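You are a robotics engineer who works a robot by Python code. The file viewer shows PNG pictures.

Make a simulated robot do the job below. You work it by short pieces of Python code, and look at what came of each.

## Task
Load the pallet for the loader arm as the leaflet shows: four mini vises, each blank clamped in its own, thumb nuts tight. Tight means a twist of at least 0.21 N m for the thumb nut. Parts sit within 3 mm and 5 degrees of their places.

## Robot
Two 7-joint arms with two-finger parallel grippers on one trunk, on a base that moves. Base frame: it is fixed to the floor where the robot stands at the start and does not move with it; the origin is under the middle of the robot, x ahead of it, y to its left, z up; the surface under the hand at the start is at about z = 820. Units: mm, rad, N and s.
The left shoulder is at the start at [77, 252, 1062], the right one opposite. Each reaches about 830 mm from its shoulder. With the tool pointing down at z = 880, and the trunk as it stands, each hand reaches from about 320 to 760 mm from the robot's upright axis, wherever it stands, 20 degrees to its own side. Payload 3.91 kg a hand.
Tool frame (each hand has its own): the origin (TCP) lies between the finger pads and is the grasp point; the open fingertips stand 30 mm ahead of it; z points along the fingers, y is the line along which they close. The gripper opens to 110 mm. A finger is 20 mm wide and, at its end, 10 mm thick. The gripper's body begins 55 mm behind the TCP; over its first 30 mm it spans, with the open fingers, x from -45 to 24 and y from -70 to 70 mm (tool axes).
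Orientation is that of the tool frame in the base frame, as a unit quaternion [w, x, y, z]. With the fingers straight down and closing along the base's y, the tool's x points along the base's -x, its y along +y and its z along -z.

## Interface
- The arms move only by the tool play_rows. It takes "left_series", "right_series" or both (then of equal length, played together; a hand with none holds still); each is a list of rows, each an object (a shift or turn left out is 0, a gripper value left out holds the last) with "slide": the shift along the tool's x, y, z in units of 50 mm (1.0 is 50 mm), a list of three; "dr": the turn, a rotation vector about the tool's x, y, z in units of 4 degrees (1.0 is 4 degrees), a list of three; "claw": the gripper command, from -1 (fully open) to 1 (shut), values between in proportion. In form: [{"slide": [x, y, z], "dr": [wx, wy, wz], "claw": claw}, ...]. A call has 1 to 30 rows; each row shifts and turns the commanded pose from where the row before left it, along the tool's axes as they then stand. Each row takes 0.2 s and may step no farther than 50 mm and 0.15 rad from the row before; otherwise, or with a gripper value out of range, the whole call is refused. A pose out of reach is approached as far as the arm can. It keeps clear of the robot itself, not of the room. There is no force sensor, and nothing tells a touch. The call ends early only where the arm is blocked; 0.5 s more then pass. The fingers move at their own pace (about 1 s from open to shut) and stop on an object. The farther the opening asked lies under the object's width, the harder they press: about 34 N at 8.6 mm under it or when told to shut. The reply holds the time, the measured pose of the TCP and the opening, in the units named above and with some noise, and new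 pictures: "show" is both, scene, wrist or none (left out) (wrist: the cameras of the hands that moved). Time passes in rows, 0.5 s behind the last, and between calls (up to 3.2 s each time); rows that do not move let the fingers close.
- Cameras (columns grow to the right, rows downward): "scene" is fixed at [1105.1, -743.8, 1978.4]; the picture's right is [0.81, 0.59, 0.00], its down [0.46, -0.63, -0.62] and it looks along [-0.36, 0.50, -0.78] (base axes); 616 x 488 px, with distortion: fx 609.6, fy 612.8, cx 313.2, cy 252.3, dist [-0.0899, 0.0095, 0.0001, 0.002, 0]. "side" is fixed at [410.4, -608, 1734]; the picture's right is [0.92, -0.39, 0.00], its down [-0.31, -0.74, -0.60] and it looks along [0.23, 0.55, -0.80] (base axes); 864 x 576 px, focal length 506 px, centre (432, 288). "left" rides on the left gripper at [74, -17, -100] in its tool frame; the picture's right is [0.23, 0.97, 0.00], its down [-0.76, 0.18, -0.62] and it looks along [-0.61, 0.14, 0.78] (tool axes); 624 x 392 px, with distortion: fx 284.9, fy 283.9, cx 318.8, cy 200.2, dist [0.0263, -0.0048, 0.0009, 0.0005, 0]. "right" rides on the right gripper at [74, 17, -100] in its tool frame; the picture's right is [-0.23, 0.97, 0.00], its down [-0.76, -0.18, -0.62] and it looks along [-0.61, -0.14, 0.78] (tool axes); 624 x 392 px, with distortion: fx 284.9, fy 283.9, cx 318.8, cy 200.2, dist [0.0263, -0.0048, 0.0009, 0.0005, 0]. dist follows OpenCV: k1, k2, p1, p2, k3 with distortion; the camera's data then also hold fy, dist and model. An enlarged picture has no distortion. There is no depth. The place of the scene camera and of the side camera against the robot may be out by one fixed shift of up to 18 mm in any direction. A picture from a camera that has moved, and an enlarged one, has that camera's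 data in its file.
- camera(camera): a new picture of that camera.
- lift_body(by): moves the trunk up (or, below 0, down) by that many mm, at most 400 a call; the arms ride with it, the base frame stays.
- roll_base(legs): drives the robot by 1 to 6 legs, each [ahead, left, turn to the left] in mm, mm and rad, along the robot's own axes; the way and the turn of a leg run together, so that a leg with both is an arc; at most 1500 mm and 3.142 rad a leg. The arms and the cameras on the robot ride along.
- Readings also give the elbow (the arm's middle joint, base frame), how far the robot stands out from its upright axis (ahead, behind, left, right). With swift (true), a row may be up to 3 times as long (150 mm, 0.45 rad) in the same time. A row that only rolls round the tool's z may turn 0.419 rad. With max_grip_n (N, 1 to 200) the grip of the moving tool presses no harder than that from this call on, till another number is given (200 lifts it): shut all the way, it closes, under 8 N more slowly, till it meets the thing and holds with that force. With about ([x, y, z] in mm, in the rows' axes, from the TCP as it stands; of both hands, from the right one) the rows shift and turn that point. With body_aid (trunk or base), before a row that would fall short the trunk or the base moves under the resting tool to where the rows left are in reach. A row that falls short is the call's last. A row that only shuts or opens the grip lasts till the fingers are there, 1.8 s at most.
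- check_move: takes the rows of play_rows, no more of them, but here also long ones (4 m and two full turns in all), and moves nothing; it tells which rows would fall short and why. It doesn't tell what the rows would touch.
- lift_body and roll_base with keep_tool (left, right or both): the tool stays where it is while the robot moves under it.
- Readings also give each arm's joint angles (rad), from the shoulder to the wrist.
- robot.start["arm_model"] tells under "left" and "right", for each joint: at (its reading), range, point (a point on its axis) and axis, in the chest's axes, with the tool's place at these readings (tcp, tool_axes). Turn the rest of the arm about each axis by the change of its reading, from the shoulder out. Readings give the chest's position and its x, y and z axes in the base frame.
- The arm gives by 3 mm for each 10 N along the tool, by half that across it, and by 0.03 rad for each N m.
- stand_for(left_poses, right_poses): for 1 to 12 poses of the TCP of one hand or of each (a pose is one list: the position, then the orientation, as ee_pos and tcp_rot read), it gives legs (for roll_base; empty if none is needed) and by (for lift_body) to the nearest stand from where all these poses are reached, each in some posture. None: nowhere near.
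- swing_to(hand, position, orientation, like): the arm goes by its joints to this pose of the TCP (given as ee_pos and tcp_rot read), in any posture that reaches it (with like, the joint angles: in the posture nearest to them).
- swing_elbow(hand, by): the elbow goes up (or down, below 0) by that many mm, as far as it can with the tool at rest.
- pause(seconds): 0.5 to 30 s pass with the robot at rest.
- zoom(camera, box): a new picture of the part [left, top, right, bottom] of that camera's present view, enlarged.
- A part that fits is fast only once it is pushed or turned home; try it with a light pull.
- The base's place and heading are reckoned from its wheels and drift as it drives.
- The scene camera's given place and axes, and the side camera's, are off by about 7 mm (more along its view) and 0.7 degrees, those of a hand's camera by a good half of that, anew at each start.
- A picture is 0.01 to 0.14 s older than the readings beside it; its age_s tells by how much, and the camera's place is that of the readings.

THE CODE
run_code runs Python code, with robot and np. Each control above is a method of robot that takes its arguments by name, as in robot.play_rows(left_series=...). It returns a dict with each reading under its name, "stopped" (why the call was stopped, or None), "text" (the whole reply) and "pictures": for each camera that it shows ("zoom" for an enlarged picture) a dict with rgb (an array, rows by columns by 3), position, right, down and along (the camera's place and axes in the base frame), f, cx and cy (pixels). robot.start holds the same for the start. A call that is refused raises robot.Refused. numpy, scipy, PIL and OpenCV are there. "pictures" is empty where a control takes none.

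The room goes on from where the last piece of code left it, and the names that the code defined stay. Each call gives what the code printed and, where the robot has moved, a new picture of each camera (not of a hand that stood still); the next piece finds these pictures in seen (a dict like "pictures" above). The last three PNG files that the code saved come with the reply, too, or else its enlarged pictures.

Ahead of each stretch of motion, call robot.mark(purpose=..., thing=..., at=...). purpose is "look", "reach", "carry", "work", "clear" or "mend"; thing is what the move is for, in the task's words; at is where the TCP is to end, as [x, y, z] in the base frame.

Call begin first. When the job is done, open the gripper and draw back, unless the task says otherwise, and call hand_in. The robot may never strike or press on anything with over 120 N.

Request:
begin()

```text
The code runs in /workdir/runs/start0.
clock: 0.0
left_ee_pos: [505.6, 218.6, 1173.3]
left_tcp_rot: [0.0, -0.001, 1.0, 0.0]
left_grip_width: 109.8
left_joint angles: [2.714, 0.613, -1.517, 1.415, -1.129, 2.011, -2.224]
left_elbow: [318.2, 419.8, 1222.6]
right_ee_pos: [399.6, -162.2, 1135.1]
right_tcp_rot: [0.0, -0.001, 1.0, 0.001]
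right_grip_width: 109.9
right_joint angles: [2.525, 0.639, -1.203, 1.881, -1.04, 2.011, -1.716]
right_elbow: [335.1, -425.8, 1180.5]
trunk travel left (down, up): [-325.0, 189.0]
robot x, y, heading: [-1.0, 0.1, 0.001]
stands out: [558.0, 311.0, 489.0, 500.0]
chest position: [59.4, -0.3, 1073.0]
chest axes: [[0.8457, 0.0, -0.5337], [0.0, 1.0, 0.0], [0.5337, 0.0, 0.8457]]
at 0 s; pictures: scene, right, left, side
```

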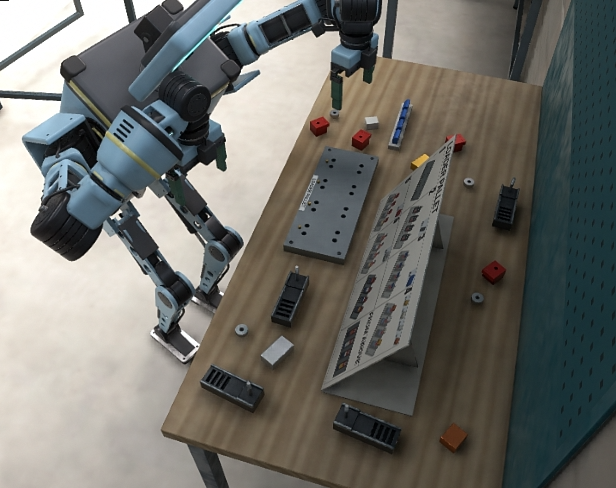

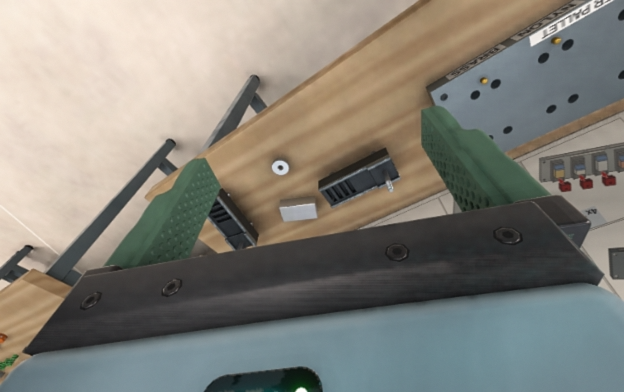

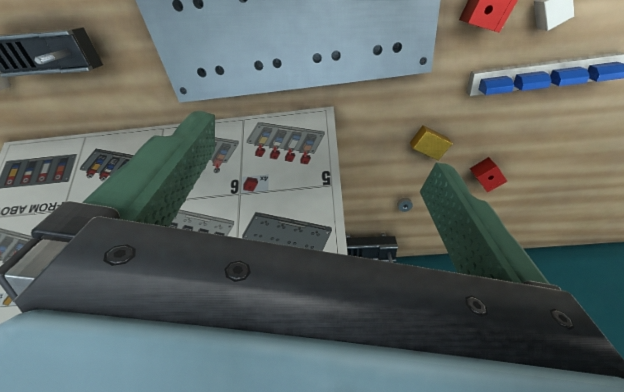

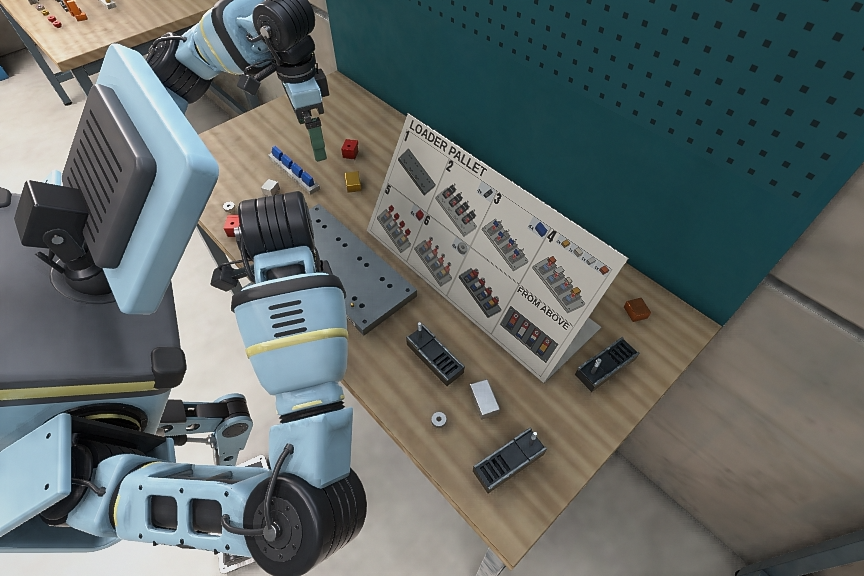

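```python
from PIL import Image
import cv2
def save(p,name):
    Image.fromarray(np.asarray(p['rgb']).astype(np.uint8)).save(name)
print(robot.start.keys())
print(robot.start['arm_model'])
r=robot.zoom(camera='side',box=[360,105,640,385]); p=r['pictures']['zoom']; print(p['rgb'].shape, r['text'])
save(p,'a.png')
r=robot.zoom(camera='side',box=[375,130,515,270]); save(r['pictures']['zoom'],'b.png')
r=robot.zoom(camera='side',box=[480,200,630,380]); save(r['pictures']['zoom'],'c.png')
print({k:v for k,v in p.items() if k!='rgb'})
```

```text
dict_keys(['stopped', 'text', 'clock', 'left_ee_pos', 'left_tcp_rot', 'left_grip_width', 'left_joint angles', 'left_elbow', 'right_ee_pos', 'right_tcp_rot', 'right_grip_width', 'right_joint angles', 'right_elbow', 'trunk travel left (down, up)', 'robot x, y, heading', 'stands out', 'chest position', 'chest axes', 'pictures', 'arm_model'])
{'left': {'at': [2.71329, 0.61313, -1.51582, 1.41529, -1.12905, 2.00992, -2.22407], 'range': [[-1.15192, 2.96706], [-0.40143, 2.56563], [-2.56563, 2.56563], [0.03491, 2.51327], [-2.86234, 2.86234], [-2.00713, 2.00713], [-3.00197, 3.00197]], 'point': [[20.0, 182.0, 0.0], [20.0, 252.0, 0.0], [53.9, 309.4, 74.3], [138.7, 419.0, 264.0], [171.4, 369.3, 347.8], [221.3, 219.4, 484.4], [250.6, 219.3, 437.9]], 'axis': [[0.0, -1.0, 0.0], [-0.9097, 0.0, 0.4153], [-0.3396, -0.5754, -0.744], [0.9215, -0.0449, -0.3859], [-0.2389, 0.7177, -0.6541], [0.6708, 0.609, 0.4232], [-0.5339, 0.0005, 0.8456]], 'slides': [False, False, False, False, False, False, False], 'tcp': [322.7, 219.3, 323.8], 'tool_axes': [[-0.8456, -0.0015, -0.5339], [-0.001, 1.0, -0.0012], [0.5339, -0.0005, -0.8456]]}, 'right': {'at': [2.52479, 0.63879, -1.20183, 1.88234, -1.03952, 2.00992, -1.71601], 'range': [[-1.15192, 2.96706], [-0.40143, 2.56563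], [-2.56563, 2.56563], [0.03491, 2.51327], [-2.86234, 2.86234], [-2.00713, 2.00713], [-3.00197, 3.00197]], 'point': [[20.0, -182.0, 0.0], [20.0, -252.0, 0.0], [66.4, -311.5, 65.4], [175.4, -428.0, 237.8], [177.4, -350.1, 304.8], [153.2, -163.0, 394.6], [182.5, -163.0, 348.1]], 'axis': [[0.0, -1.0, 0.0], [0.8158, 0.0, -0.5784], [0.4643, -0.5962, 0.6549], [-0.8852, -0.2895, 0.3641], [-0.1162, 0.8955, 0.4297], [-0.8368, 0.1448, -0.5281], [0.5337, 0.0002, -0.8457]], 'slides': [False, False, False, False, False, False, False], 'tcp': [254.6, -163.0, 233.9], 'tool_axes': [[-0.8457, 0.0001, -0.5337], [0.0, 1.0, 0.0002], [0.5337, 0.0002, -0.8457]]}}
(576, 864, 3) 2.06 times; it has an f, cx and cy of its own
{'position': array([ 410.4, -608. , 1734. ]), 'right': array([ 0.9204, -0.391 ,  0.    ]), 'down': array([-0.314 , -0.7393, -0.5957]), 'along': array([ 0.2329,  0.5483, -0.8032]), 'f': 1040.5, 'cx': 292.1, 'cy': 376.5, 'age_s': 0.038}
at 0 s; pictures: a.png, b.png, c.png
```

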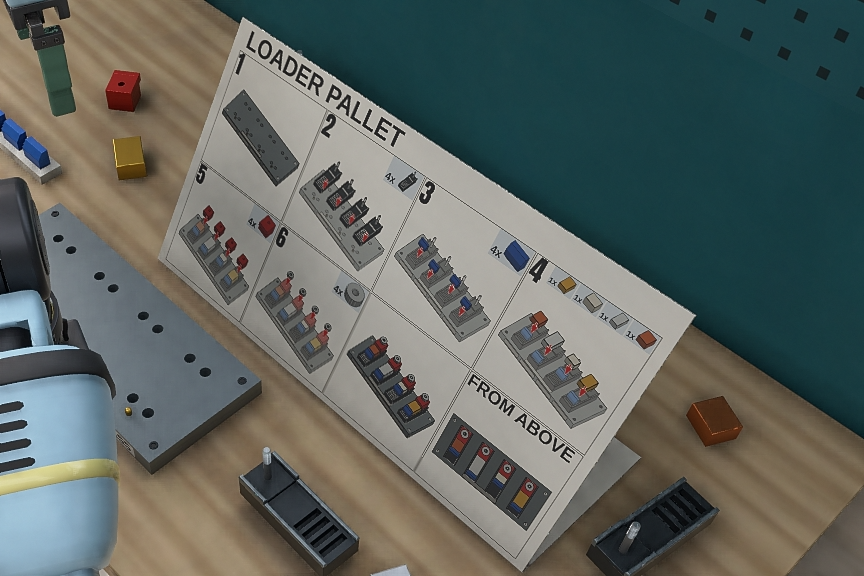

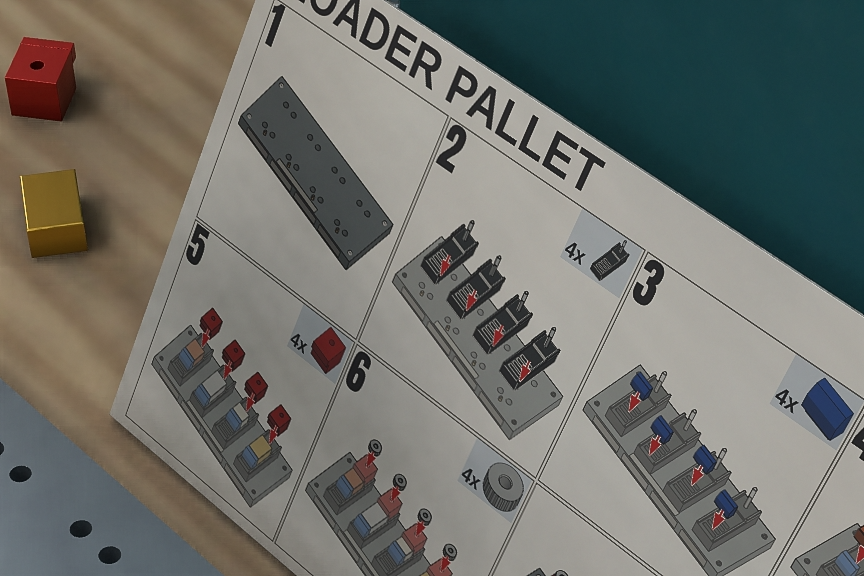

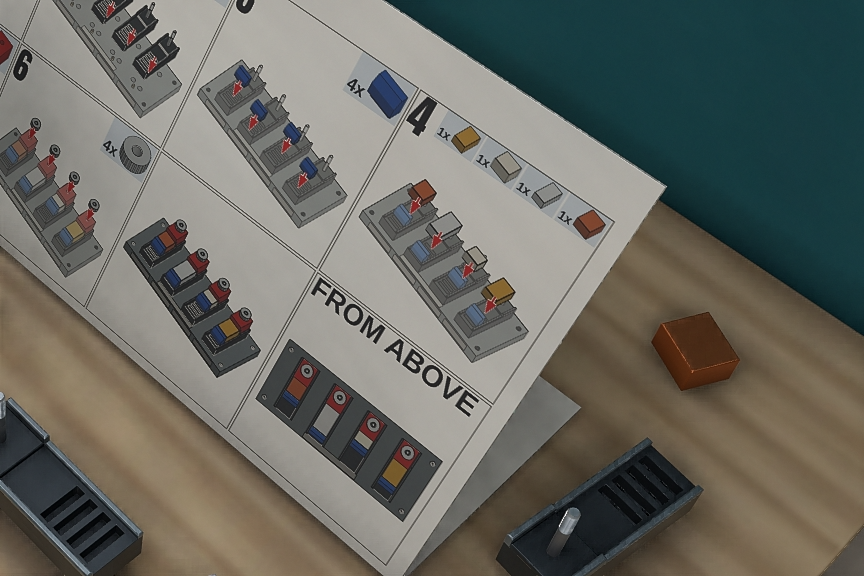

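```python
def zoom(cam,box,name=None):
    r=robot.zoom(camera=cam,box=list(box)); p=r['pictures']['zoom']
    if name: save(p,name)
    return p
def zc(cam,cx,cy,w=144,name=None):
    h=w*2/3
    return zoom(cam,[cx-w/2,cy-h/2,cx+w/2,cy+h/2],name)
def up(name,box,s,out):
    im=Image.open(name).crop(box); im.resize((int(im.width*s),int(im.height*s)),Image.LANCZOS).save(out)
p=zc('side',530,330,110,'a.png');print(p['f'])
p=zc('side',565,275,110,'b.png')
p=zc('side',480,290,110,'c.png')
```

```text
3969.2
at 0 s; pictures: a.png, b.png, c.png
```

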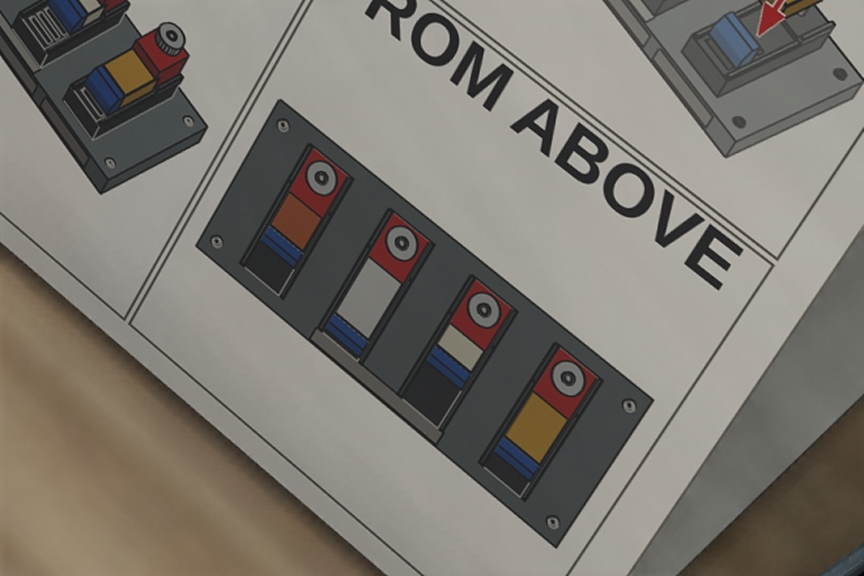

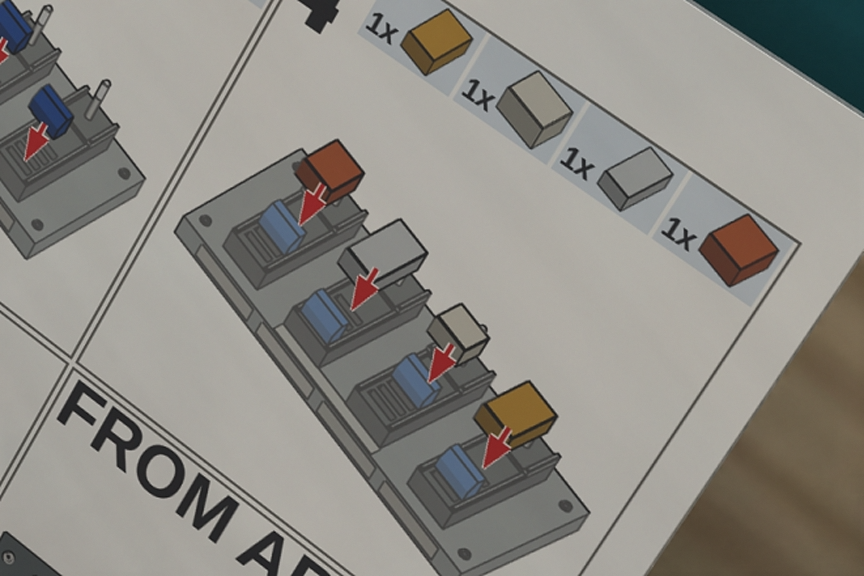

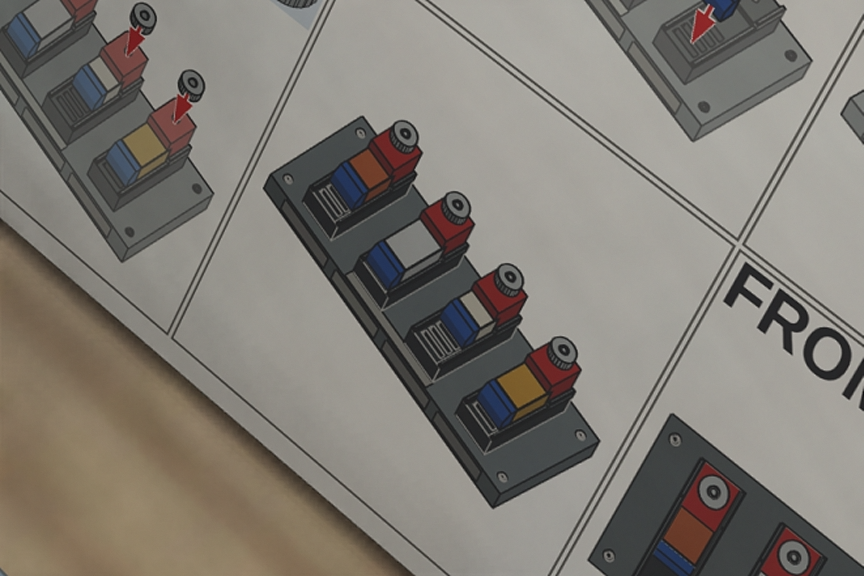

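```python
p=zc('side',465,210,100,'a.png')
p=zc('side',515,240,100,'b.png')
p=zc('side',420,240,120,'c.png')
```

```text
at 0 s; pictures: a.png, b.png, c.png
```

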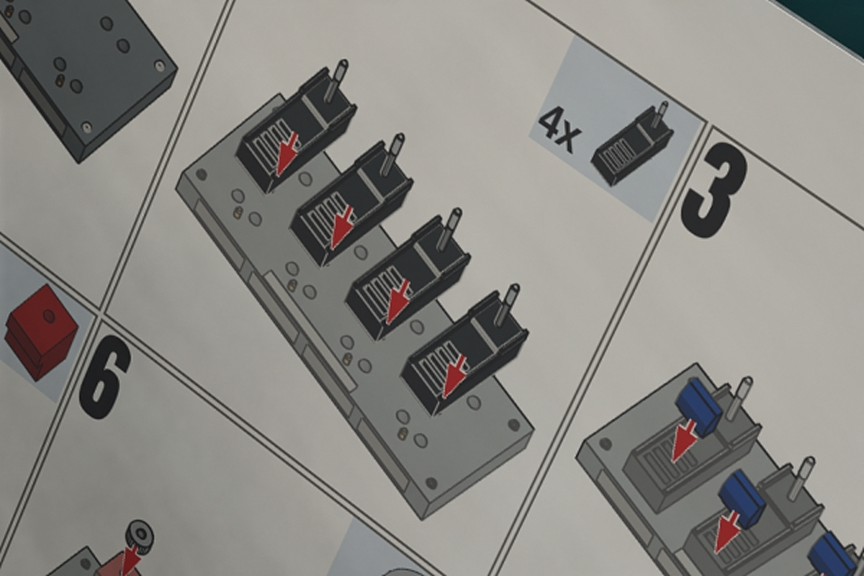

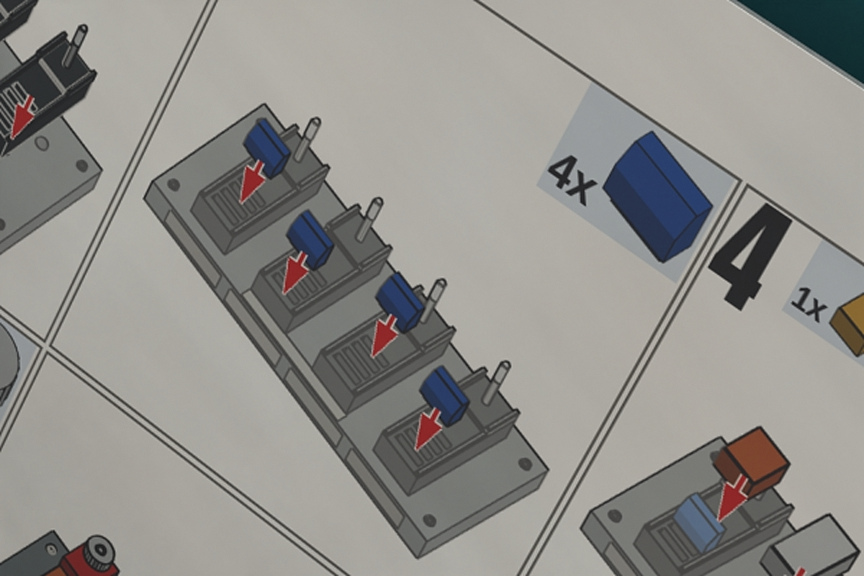

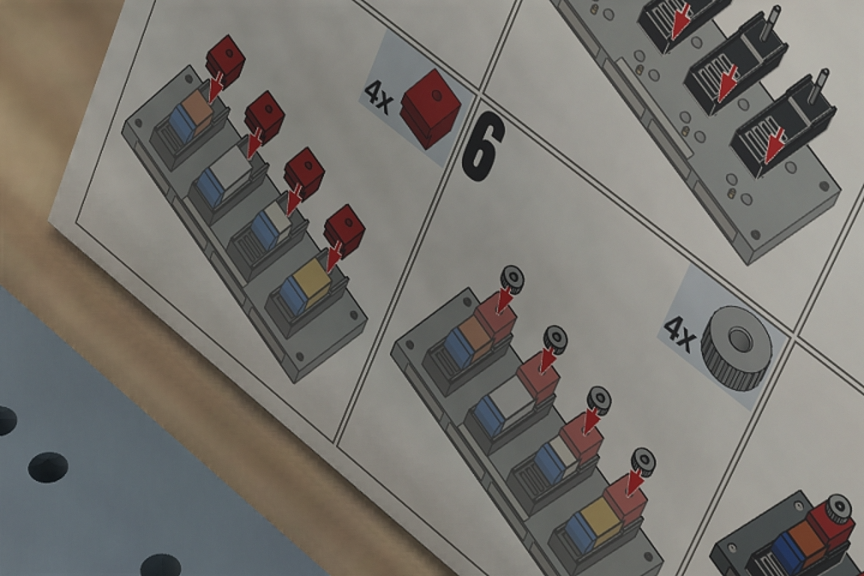

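```python
p=zc('side',450,370,144,'a.png')
p=zc('side',300,185,170,'b.png')
p=zc('side',365,280,170,'c.png')
```

```text
at 0 s; pictures: a.png, b.png, c.png
```

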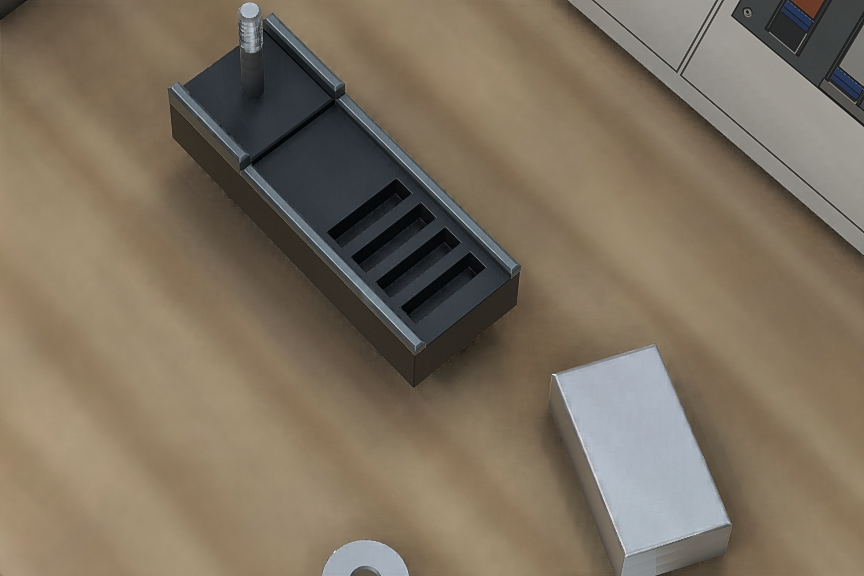

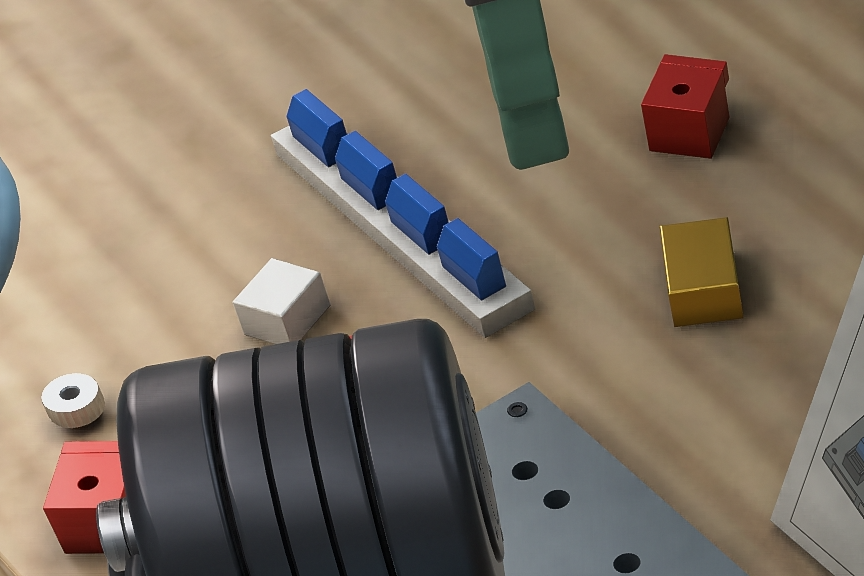

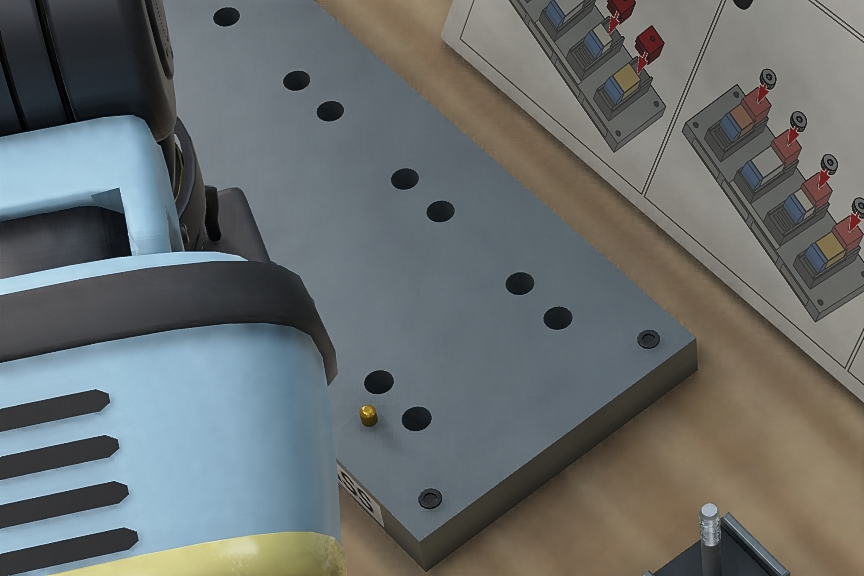

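```python
p=zc('scene',370,135,150,'a.png'); print(p['rgb'].shape,p['f'])
p=zc('scene',330,205,190,'b.png')
p=zc('scene',270,340,220,'c.png')
```

```text
(488, 616, 3) 2480.2
at 0 s; pictures: a.png, b.png, c.png
```

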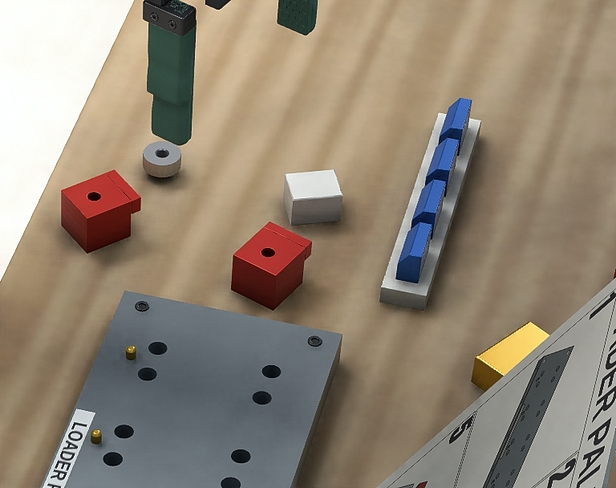

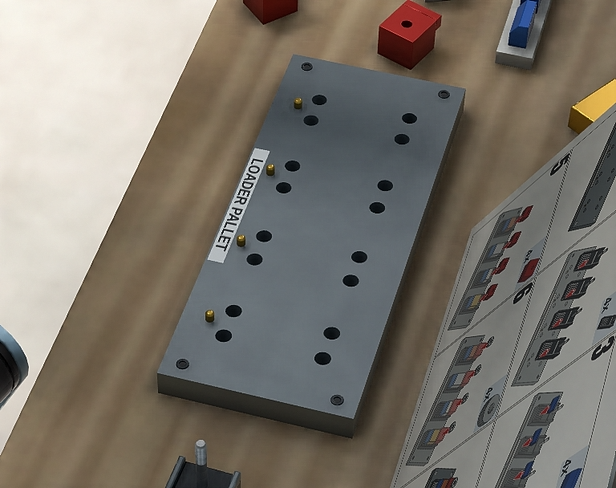

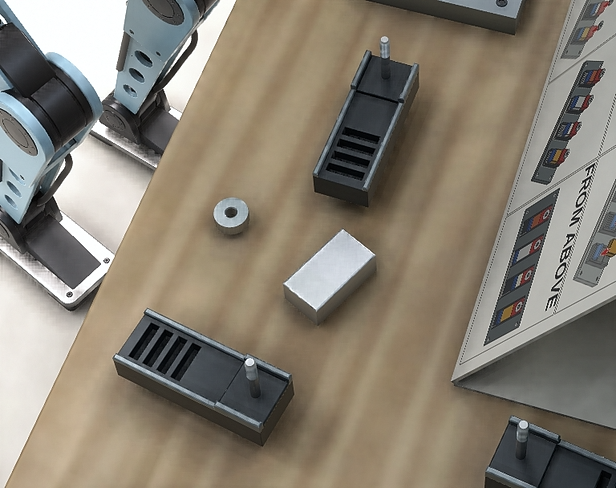

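```python
p=zc('scene',470,180,160,'a.png'); print(p['rgb'].shape,p['f'])
p=zc('scene',480,280,120,'b.png')
p=zc('scene',400,425,170,'c.png')
```

```text
(488, 616, 3) 2296.0
at 0 s; pictures: a.png, b.png, c.png
```

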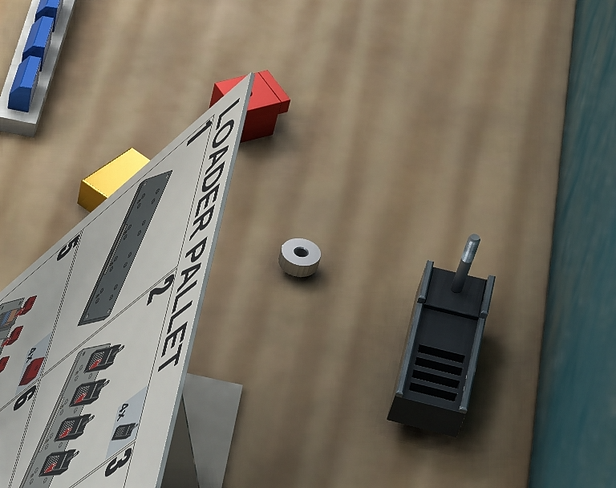

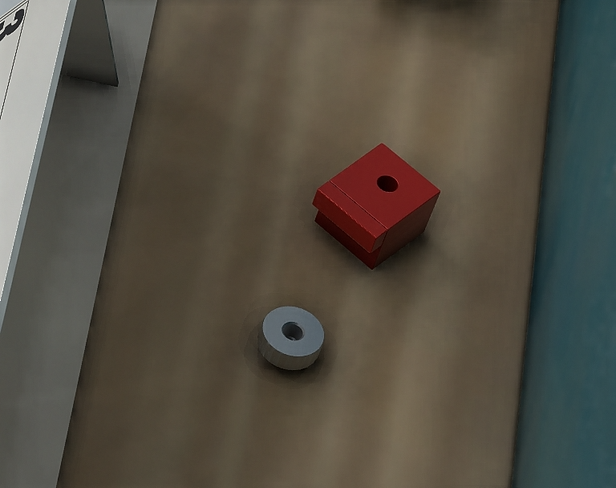

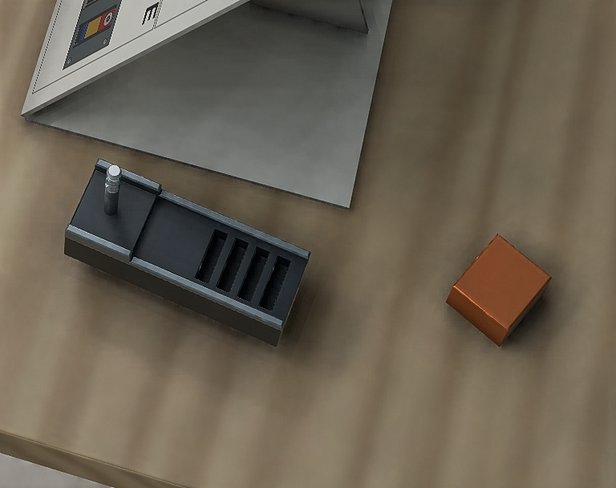

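```python
from scipy.spatial.transform import Rotation as Rot
from scipy.optimize import least_squares
np.set_printoptions(precision=2,suppress=True,linewidth=160)
S=robot.start['pictures']
for k,p in S.items(): print(k,{a:b for a,b in p.items() if a!='rgb'})
def Kof(p): return np.array([[p['f'],0,p['cx']],[0,p.get('fy',p['f']),p['cy']],[0,0,1.]])
def ray(p,uv):
    uv=np.array(uv,float).reshape(-1,1,2)
    n=cv2.undistortPoints(uv,Kof(p),np.array(p.get('dist',[0,0,0,0,0]),float)).reshape(-1,2)
    R=np.array([p['right'],p['down'],p['along']])
    d=np.c_[n,np.ones(len(n))]@R
    return d/np.linalg.norm(d,axis=1,keepdims=True)
def onz(p,uv,z):
    d=ray(p,uv); c=np.array(p['position']); t=(z-c[2])/d[:,2]
    return (c+d*t[:,None]).squeeze()
sc=S['scene']
pts={'vise1':(290,297,845),'vise2':(233,387,845),'vise3':(367,426,845),'vise4':(506,205,845),'alu':(277,348,838),'copper':(454,436,840),'brass':(420,160,838),'white':(371,121,838),
'red1':(319,123,845),'red2':(361,136,845),'red3':(457,139,845),'red4':(494,269,845),'nut1':(241,329,830),'nut2':(335,113,830),'nut3':(469,181,830),'nut4':(477,297,830),'jawA':(399,138,850),'jawD':(407,103,850),
'palFL':(326,147,840),'palBL':(379,157,840),'palBR':(345,259,840),'palFR':(283,245,840),'tabFR':(162,432,820),'tabFL':(355,54,820),'tabBL':(543,86,820),'leafR':(322,389,820),'leafbackR':(413,414,820),'leafbackL':(451,216,820)}
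for k,v in pts.items(): print(k,onz(sc,v[:2],v[2]))
p=zoom('right',[400,0,624,150],'a.png')
p=zoom('left',[130,0,450,213],'b.png')
p=zoom('left',[400,0,624,230],'c.png')
```

```text
scene {'position': array([1105.1, -743.8, 1978.4]), 'right': array([0.81, 0.59, 0.  ]), 'down': array([ 0.46, -0.63, -0.62]), 'along': array([-0.36,  0.5 , -0.78]), 'f': 609.6, 'cx': 313.2, 'cy': 252.3, 'fy': 612.8, 'dist': array([-0.09,  0.01,  0.  ,  0.  ,  0.  ]), 'model': 'radial', 'age_s': 0.038}
right {'position': array([ 325.5, -145.2, 1234.9]), 'right': array([ 0.23,  0.97, -0.  ]), 'down': array([ 0.76, -0.18,  0.62]), 'along': array([ 0.61, -0.14, -0.78]), 'f': 284.9, 'cx': 318.8, 'cy': 200.2, 'fy': 283.9, 'dist': array([ 0.03, -0.  ,  0.  ,  0.  ,  0.  ]), 'model': 'radial', 'age_s': 0.046}
left {'position': array([ 432.7,  200. , 1276.7]), 'right': array([-0.23,  0.97, -0.  ]), 'down': array([0.76, 0.18, 0.62]), 'along': array([ 0.61,  0.14, -0.78]), 'f': 284.9, 'cx': 318.8, 'cy': 200.2, 'fy': 283.9, 'dist': array([ 0.03, -0.  ,  0.  ,  0.  ,  0.  ]), 'model': 'radial', 'age_s': 0.055}
side {'position': array([ 410.4, -608. , 1734. ]), 'right': array([ 0.92, -0.39,  0.  ]), 'down': array([-0.31, -0.74, -0.6 ]), 'along': array([ 0.23,  0.55, -0.8 ]), 'f': 505.8, 'cx': 432.0, 'cy': 288.0, 'age_s': 0.038}
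vise1 [ 611.39 -153.5   845.  ]
vise2 [ 650.81 -396.26  845.  ]
vise3 [ 915.55 -305.42  845.  ]
vise4 [885.54 391.66 845.  ]
alu [ 664.94 -269.7   838.  ]
copper [1063.43 -222.06  840.  ]
brass [623.07 412.05 838.  ]
white [427.79 470.46 838.  ]
red1 [316.69 367.96 845.  ]
red2 [444.19 391.9  845.  ]
red3 [667.5 541.1 845. ]
red4 [948.93 188.   845.  ]
nut1 [ 569.09 -275.92  830.  ]
nut2 [317.96 447.03 830.  ]
nut3 [765.38 427.56 830.  ]
nut4 [949.97 104.61 830.  ]
jawA [536.91 442.49 850.  ]
jawD [476.39 589.67 850.  ]
palFL [388.16 301.72 840.  ]
palBL [527.79 354.03 840.  ]
palBR [648.88  10.91 840.  ]
palFR [504.67 -41.73 840.  ]
tabFR [ 590.12 -547.75  820.  ]
tabFL [191.02 746.19 820.  ]
tabBL [761.51 959.3  820.  ]
leafR [ 792.34 -283.12  820.  ]
leafbackR [ 972.9  -220.24  820.  ]
leafbackL [782.21 297.33 820.  ]
at 0 s; pictures: a.png, b.png, c.png
```

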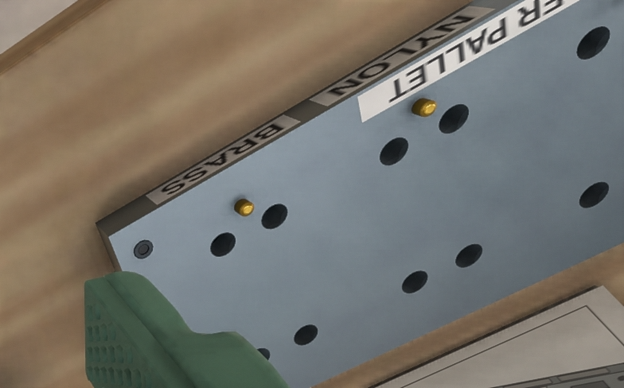

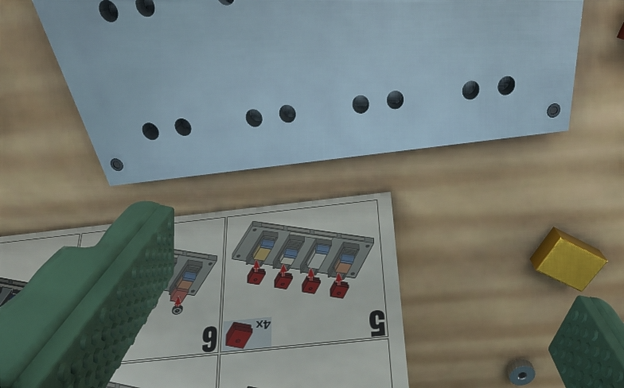

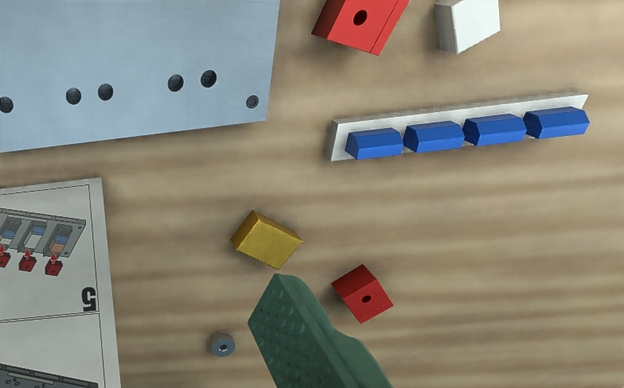

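```python
from scipy import ndimage as ndi
def proj(p,X):
    X=np.atleast_2d(np.array(X,float)); R=np.array([p['right'],p['down'],p['along']])
    c=(X-np.array(p['position']))@R.T
    n=c[:,:2]/c[:,2:3]
    d=p.get('dist',None)
    if d is not None:
        k1,k2,p1,p2,k3=d; x,y=n[:,0],n[:,1]; r2=x*x+y*y; f=1+k1*r2+k2*r2**2+k3*r2**3
        n=np.c_[x*f+2*p1*x*y+p2*(r2+2*x*x), y*f+p1*(r2+2*y*y)+2*p2*x*y]
    return (n*np.array([p['f'],p.get('fy',p['f'])])+np.array([p['cx'],p['cy']])).squeeze()
def blobs(p,thr=None,amin=30,amax=5000,rel=0.6):
    g=np.asarray(p['rgb']).astype(float).mean(2); g=ndi.gaussian_filter(g,0.7)
    bg=ndi.median_filter(g[::4,::4],size=21); bg=cv2.resize(bg,(g.shape[1],g.shape[0]))
    m=g<bg*rel; m=ndi.binary_fill_holes(ndi.binary_opening(m))
    lab,n=ndi.label(m); out=[]
    for i in range(1,n+1):
        mm=lab==i; a=mm.sum()
        if a<amin or a>amax: continue
        ys,xs=np.nonzero(mm)
        if xs.min()==0 or ys.min()==0 or xs.max()==g.shape[1]-1 or ys.max()==g.shape[0]-1: continue
        C=np.cov(np.c_[xs,ys].T); ev=np.linalg.eigvalsh(C); ae=np.pi*4*np.sqrt(ev[0]*ev[1])
        if a/ae<0.97 or ev[0]/ev[1]<0.15: continue
        out.append((xs.mean(),ys.mean(),a,2*np.sqrt(ev[1])))
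    return np.array(out)
Z={}
Z['sc1']=zc('scene',345,180,110); Z['sc2']=zc('scene',322,228,110)
Z['sd1']=zc('side',370,290,144); Z['sd2']=zc('side',335,240,144)
Z['r1']=zoom('right',[420,35,560,123]); Z['r2']=zoom('right',[490,10,624,125])
Z['l1']=zoom('left',[165,0,300,100]); Z['l2']=zoom('left',[300,0,440,90])
for k,p in Z.items():
    b=blobs(p); print(k,p['f'],p['cx'],p['cy'])
    for q in b:
        X=onz(p,q[:2],840); print('  ',q,X, 'r mm',round(q[3]*np.dot(X-p['position'],p['along'])/p['f'],2))
save(Z['r1'],'a.png');save(Z['l1'],'b.png');save(Z['sc2'],'c.png')
```

```text
sc1 3401.1 130.1 646.1
   [221.72  75.63 214.     9.5 ] [402.7  298.39 840.  ] r mm 4.67
   [458.63 123.68 222.     9.96] [515.35 338.   840.  ] r mm 4.83
   [243.23 132.96 347.    12.67] [434.54 271.15 840.  ] r mm 6.13
   [399.17 164.8  366.    13.03] [507.73 297.05 840.  ] r mm 6.26
   [228.97 168.48 361.    12.68] [443.1 246.9 840. ] r mm 6.08
   [386.14 200.97 375.    13.09] [516.25 272.74 840.  ] r mm 6.23
   [196.92 247.21 394.    13.32] [461.33 194.61 840.  ] r mm 6.26
   [357.22 281.06 405.    13.54] [534.54 220.48 840.  ] r mm 6.31
   [181.53 284.96 399.    13.24] [469.81 170.26 840.  ] r mm 6.16
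   [343.24 319.47 418.    13.61] [543.01 196.13 840.  ] r mm 6.28
   [147.58 368.7  433.    13.74] [488.12 117.94 840.  ] r mm 6.26
   [312.48 404.66 445.    13.92] [561.32 143.84 840.  ] r mm 6.29
   [131.37 408.82 444.    13.86] [496.64  93.65 840.  ] r mm 6.25
   [297.7  445.63 458.    14.  ] [569.86 119.46 840.  ] r mm 6.26
sc2 3406.4 258.8 379.2
   [486.19  13.34 402.    13.46] [534.42 220.59 840.  ] r mm 6.26
   [310.49  17.18 404.    13.33] [469.76 170.48 840.  ] r mm 6.2
   [472.27  51.91 413.    13.57] [542.96 196.21 840.  ] r mm 6.25
   [276.28 101.22 433.    13.76] [488.06 118.01 840.  ] r mm 6.26
   [441.43 137.32 445.    13.94] [561.29 143.86 840.  ] r mm 6.29
   [260.03 141.45 441.    13.81] [496.59  93.69 840.  ] r mm 6.22
   [426.67 178.19 458.    14.01] [569.79 119.58 840.  ] r mm 6.26
   [223.65 230.75 479.    14.25] [514.84  41.31 840.  ] r mm 6.29
   [393.78 269.25 493.    14.36] [588.13  67.17 840.  ] r mm 6.27
   [206.34 273.52 493.    14.26] [523.35  17.04 840.  ] r mm 6.22
   [378.07 312.87 508.    14.6 ] [596.65  42.88 840.  ] r mm 6.31
   [135.31 322.68 323.    11.28] [515.08 -23.24 840.  ] r mm 4.86
   [403.08 385.25 339.    11.49] [627.98  16.42 840.  ] r mm 4.89
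sd1 3034.8 804.0 276.0
   [281.29  18.78 594.    16.12] [530.34 197.63 840.  ] r mm 6.31
   [835.66  28.29  56.     4.87] [728.08 108.27 840.  ] r mm 1.9
   [369.42  98.88 632.    16.23] [549.34 145.24 840.  ] r mm 6.22
   [411.68 137.18 648.    16.35] [558.2  120.91 840.  ] r mm 6.21
   [505.33 222.48 698.    16.91] [577.15  68.47 840.  ] r mm 6.28
   [550.33 263.15 722.    17.02] [586.03  44.19 840.  ] r mm 6.26
   [657.68 288.51 460.    13.17] [618.16  17.96 840.  ] r mm 4.82
   [338.86 338.94 764.    17.54] [503.93  41.92 840.  ] r mm 6.33
   [383.28 382.18 784.    17.64] [512.73  17.59 840.  ] r mm 6.31
   [399.66 476.85 530.    14.09] [505.35 -22.91 840.  ] r mm 4.92
sd2 3034.8 1014.0 576.0
   [322.68 101.56 330.    11.9 ] [501.46 339.98 840.  ] r mm 4.94
   [331.38 173.34 527.    15.5 ] [493.77 298.56 840.  ] r mm 6.31
   [368.72 207.28 544.    15.67] [502.57 274.3  840.  ] r mm 6.31
   [451.6  282.74 581.    15.96] [521.52 221.93 840.  ] r mm 6.31
   [491.28 318.75 595.    16.15] [530.34 197.65 840.  ] r mm 6.32
   [579.4  398.87 633.    16.23] [549.34 145.24 840.  ] r mm 6.22
   [621.63 437.17 647.    16.37] [558.18 120.92 840.  ] r mm 6.21
   [715.33 522.48 698.    16.91] [577.15  68.47 840.  ] r mm 6.28
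r1 1259.1 -433.0 725.5
   [ 541.07  104.52 1597.     28.5 ] [473.08 108.03 840.  ] r mm 8.2
   [ 338.21  215.01 1382.     25.37] [492.44  55.64 840.  ] r mm 7.69
   [ 250.75  262.67 1288.     23.97] [501.44  31.3  840.  ] r mm 7.43
   [115.47 270.69 802.    18.03] [494.49  -9.46 840.  ] r mm 5.61
   [ 576.25  326.23 1145.     24.67] [546.21 134.8  840.  ] r mm 7.9
r2 971.3 -473.8 640.4
   [ 355.82  118.44 1015.     23.29] [464.   132.25 840.  ] r mm 8.47
   [277.48 161.09 937.    21.88] [472.97 107.95 840.  ] r mm 8.16
   [539.38 218.01 839.    22.46] [517.73 211.24 840.  ] r mm 8.67
   [120.99 246.25 807.    19.4 ] [492.29  55.57 840.  ] r mm 7.62
   [ 53.5  283.02 753.    18.45] [501.29  31.22 840.  ] r mm 7.42
   [375.57 297.58 718.    19.79] [537.05 159.02 840.  ] r mm 8.03
   [304.74 332.05 679.    18.97] [546.05 134.75 840.  ] r mm 7.87
l1 1116.2 647.2 779.3
   [ 483.7   242.66 1037.     19.34] [543.84 165.3  840.  ] r mm 7.0
   [ 412.11  251.76 1031.     19.58] [552.85 140.39 840.  ] r mm 7.12
   [ 260.57  271.14 1003.     20.  ] [572.23  86.9  840.  ] r mm 7.34
   [191.29 279.97 989.    20.21] [581.22  62.07 840.  ] r mm 7.46
   [119.04 351.22 554.    15.17] [614.14  34.63 840.  ] r mm 5.81
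l2 1241.7 90.6 866.9
   [ 429.05  203.15 1425.     23.52] [486.87 322.32 840.  ] r mm 7.42
   [ 344.43  214.27 1392.     22.98] [495.97 297.46 840.  ] r mm 7.28
   [ 164.97  237.83 1304.     21.34] [515.57 243.89 840.  ] r mm 6.84
   [  82.91  248.56 1272.     20.35] [524.67 219.   840.  ] r mm 6.55
   [541.02 262.04 822.    18.  ] [494.55 364.38 840.  ] r mm 5.83
at 0 s; pictures: a.png, b.png, c.png
```

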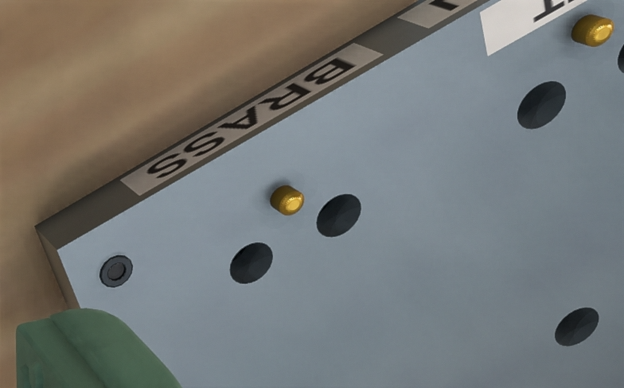

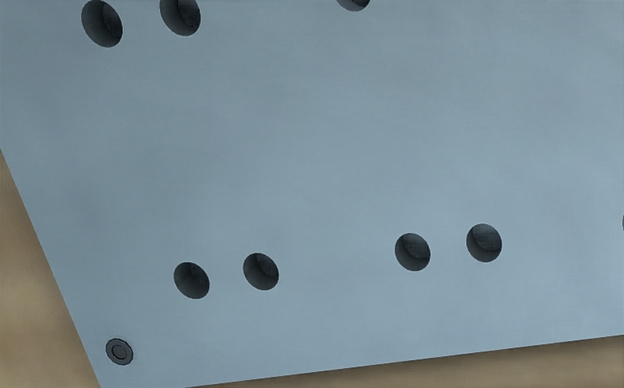

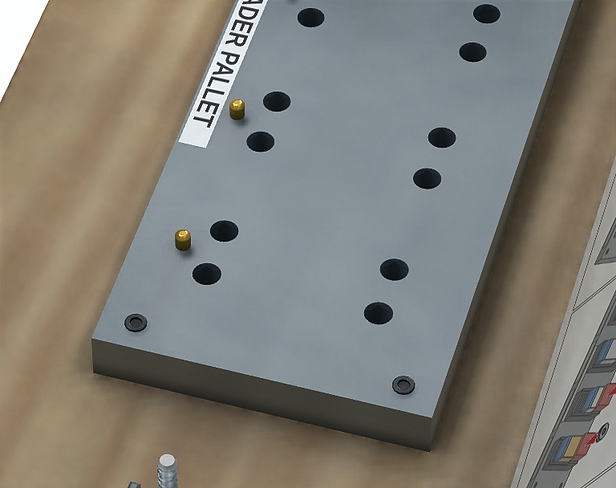

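```python
np.set_printoptions(precision=4,suppress=True,linewidth=160)
for k in ['l1','l2','r1','r2']:
    p=Z[k]; print(k,p['position'],p['right'],p['down'],p['along'])
for i in range(3):
    r=robot.camera(camera='left'); p=r['pictures']['left']; print(r['text']); print(p['position'],p['right'],p['down'],p['along'])
print(r.keys())
print(S['left']['position'],S['left']['right'],S['left']['down'],S['left']['along'])
print(robot.start['left_ee_pos'],robot.start['left_tcp_rot'])
print([m for m in dir(robot) if not m.startswith('_')])
r=robot.check_move(left_series=[{'slide':[0,0,1]}]); print(r)
```

```text
l1 [ 432.7  200.  1276.7] [-0.2291  0.9734 -0.0002] [0.7607 0.1792 0.6239] [ 0.6074  0.1428 -0.7815]
l2 [ 432.7  200.  1276.7] [-0.2291  0.9734 -0.0002] [0.7607 0.1792 0.6239] [ 0.6074  0.1428 -0.7815]
r1 [ 325.5 -145.2 1234.9] [ 0.227   0.9739 -0.0006] [ 0.7615 -0.1771  0.6236] [ 0.6072 -0.142  -0.7817]
r2 [ 325.5 -145.2 1234.9] [ 0.227   0.9739 -0.0006] [ 0.7615 -0.1771  0.6236] [ 0.6072 -0.142  -0.7817]
taken
[ 432.7  200.  1276.7] [-0.2291  0.9734 -0.0002] [0.7607 0.1792 0.6239] [ 0.6074  0.1428 -0.7815]
taken
[ 432.7  200.  1276.7] [-0.2291  0.9734 -0.0002] [0.7607 0.1792 0.6239] [ 0.6074  0.1428 -0.7815]
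taken
[ 432.7  200.  1276.7] [-0.2291  0.9734 -0.0002] [0.7607 0.1792 0.6239] [ 0.6074  0.1428 -0.7815]
dict_keys(['stopped', 'text', 'taken', 'pictures'])
[ 432.7  200.  1276.7] [-0.2291  0.9734 -0.0002] [0.7607 0.1792 0.6239] [ 0.6074  0.1428 -0.7815]
[505.6, 218.6, 1173.3] [0.0, -0.001, 1.0, 0.0]
['Refused', 'start']
{'stopped': None, 'text': 'every row is in reach', 'every row is in reach': '', 'pictures': {}}
at 0 s; pictures: scene, side
```

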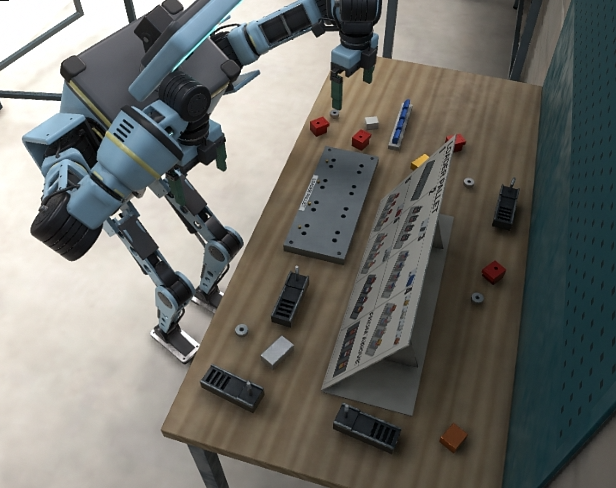

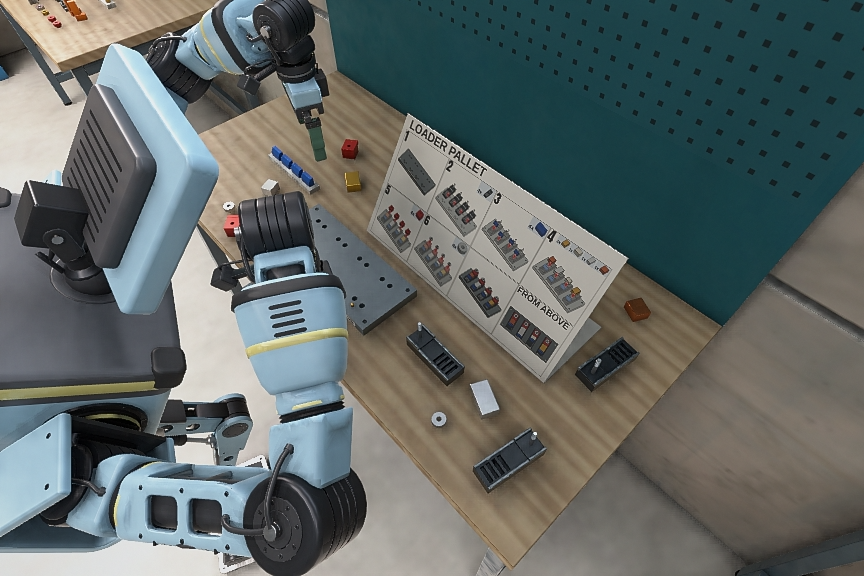

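```python
np.set_printoptions(precision=2,suppress=True,linewidth=160)
def montage(ps,name,cols=3,size=300,centers=None):
    tiles=[]
    for i,p in enumerate(ps):
        im=np.asarray(p['rgb']).astype(np.uint8); h,w=im.shape[:2]
        cx,cy=(w//2,h//2) if centers is None else centers[i]
        t=im[cy-size//2:cy+size//2,cx-size//2:cx+size//2].copy()
        tiles.append(t)
    while len(tiles)%cols: tiles.append(np.zeros_like(tiles[0]))
    Image.fromarray(np.vstack([np.hstack(tiles[i:i+cols]) for i in range(0,len(tiles),cols)])).save(name)
def zfull(cam,cx,cy,k=6):
    W,H={'scene':(616,488),'side':(864,576),'left':(624,392),'right':(624,392)}[cam]
    w,h=W/k,H/k
    l=min(max(cx-w/2,0),W-w); t=min(max(cy-h/2,0),H-h)
    p=zoom(cam,[l,t,l+w,t+h]); p['cam']=cam
    return p
# leaflet corners
Z['sc_lt']=zfull('scene',456,134); Z['sc_rt']=zfull('scene',410,346); Z['sc_rb']=zfull('scene',322,389);Z['sc_lb']=zfull('scene',378,200);Z['sc_bkr']=zfull('scene',413,414);Z['sc_bkl']=zfull('scene',451,216)
montage([Z[k] for k in ['sc_lt','sc_rt','sc_rb','sc_lb','sc_bkr','sc_bkl']],'a.png')
Z['sd_lt']=zfull('side',408,114); Z['sd_rt']=zfull('side',627,258); Z['sd_rb']=zfull('side',544,381);Z['sd_lb']=zfull('side',367,232);Z['sd_bkr']=zfull('side',601,327);Z['sd_tab']=zfull('side',513,566)
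montage([Z[k] for k in ['sd_lt','sd_rt','sd_rb','sd_lb','sd_bkr','sd_tab']],'b.png')
```

```text
at 0 s; pictures: a.png, b.png
```

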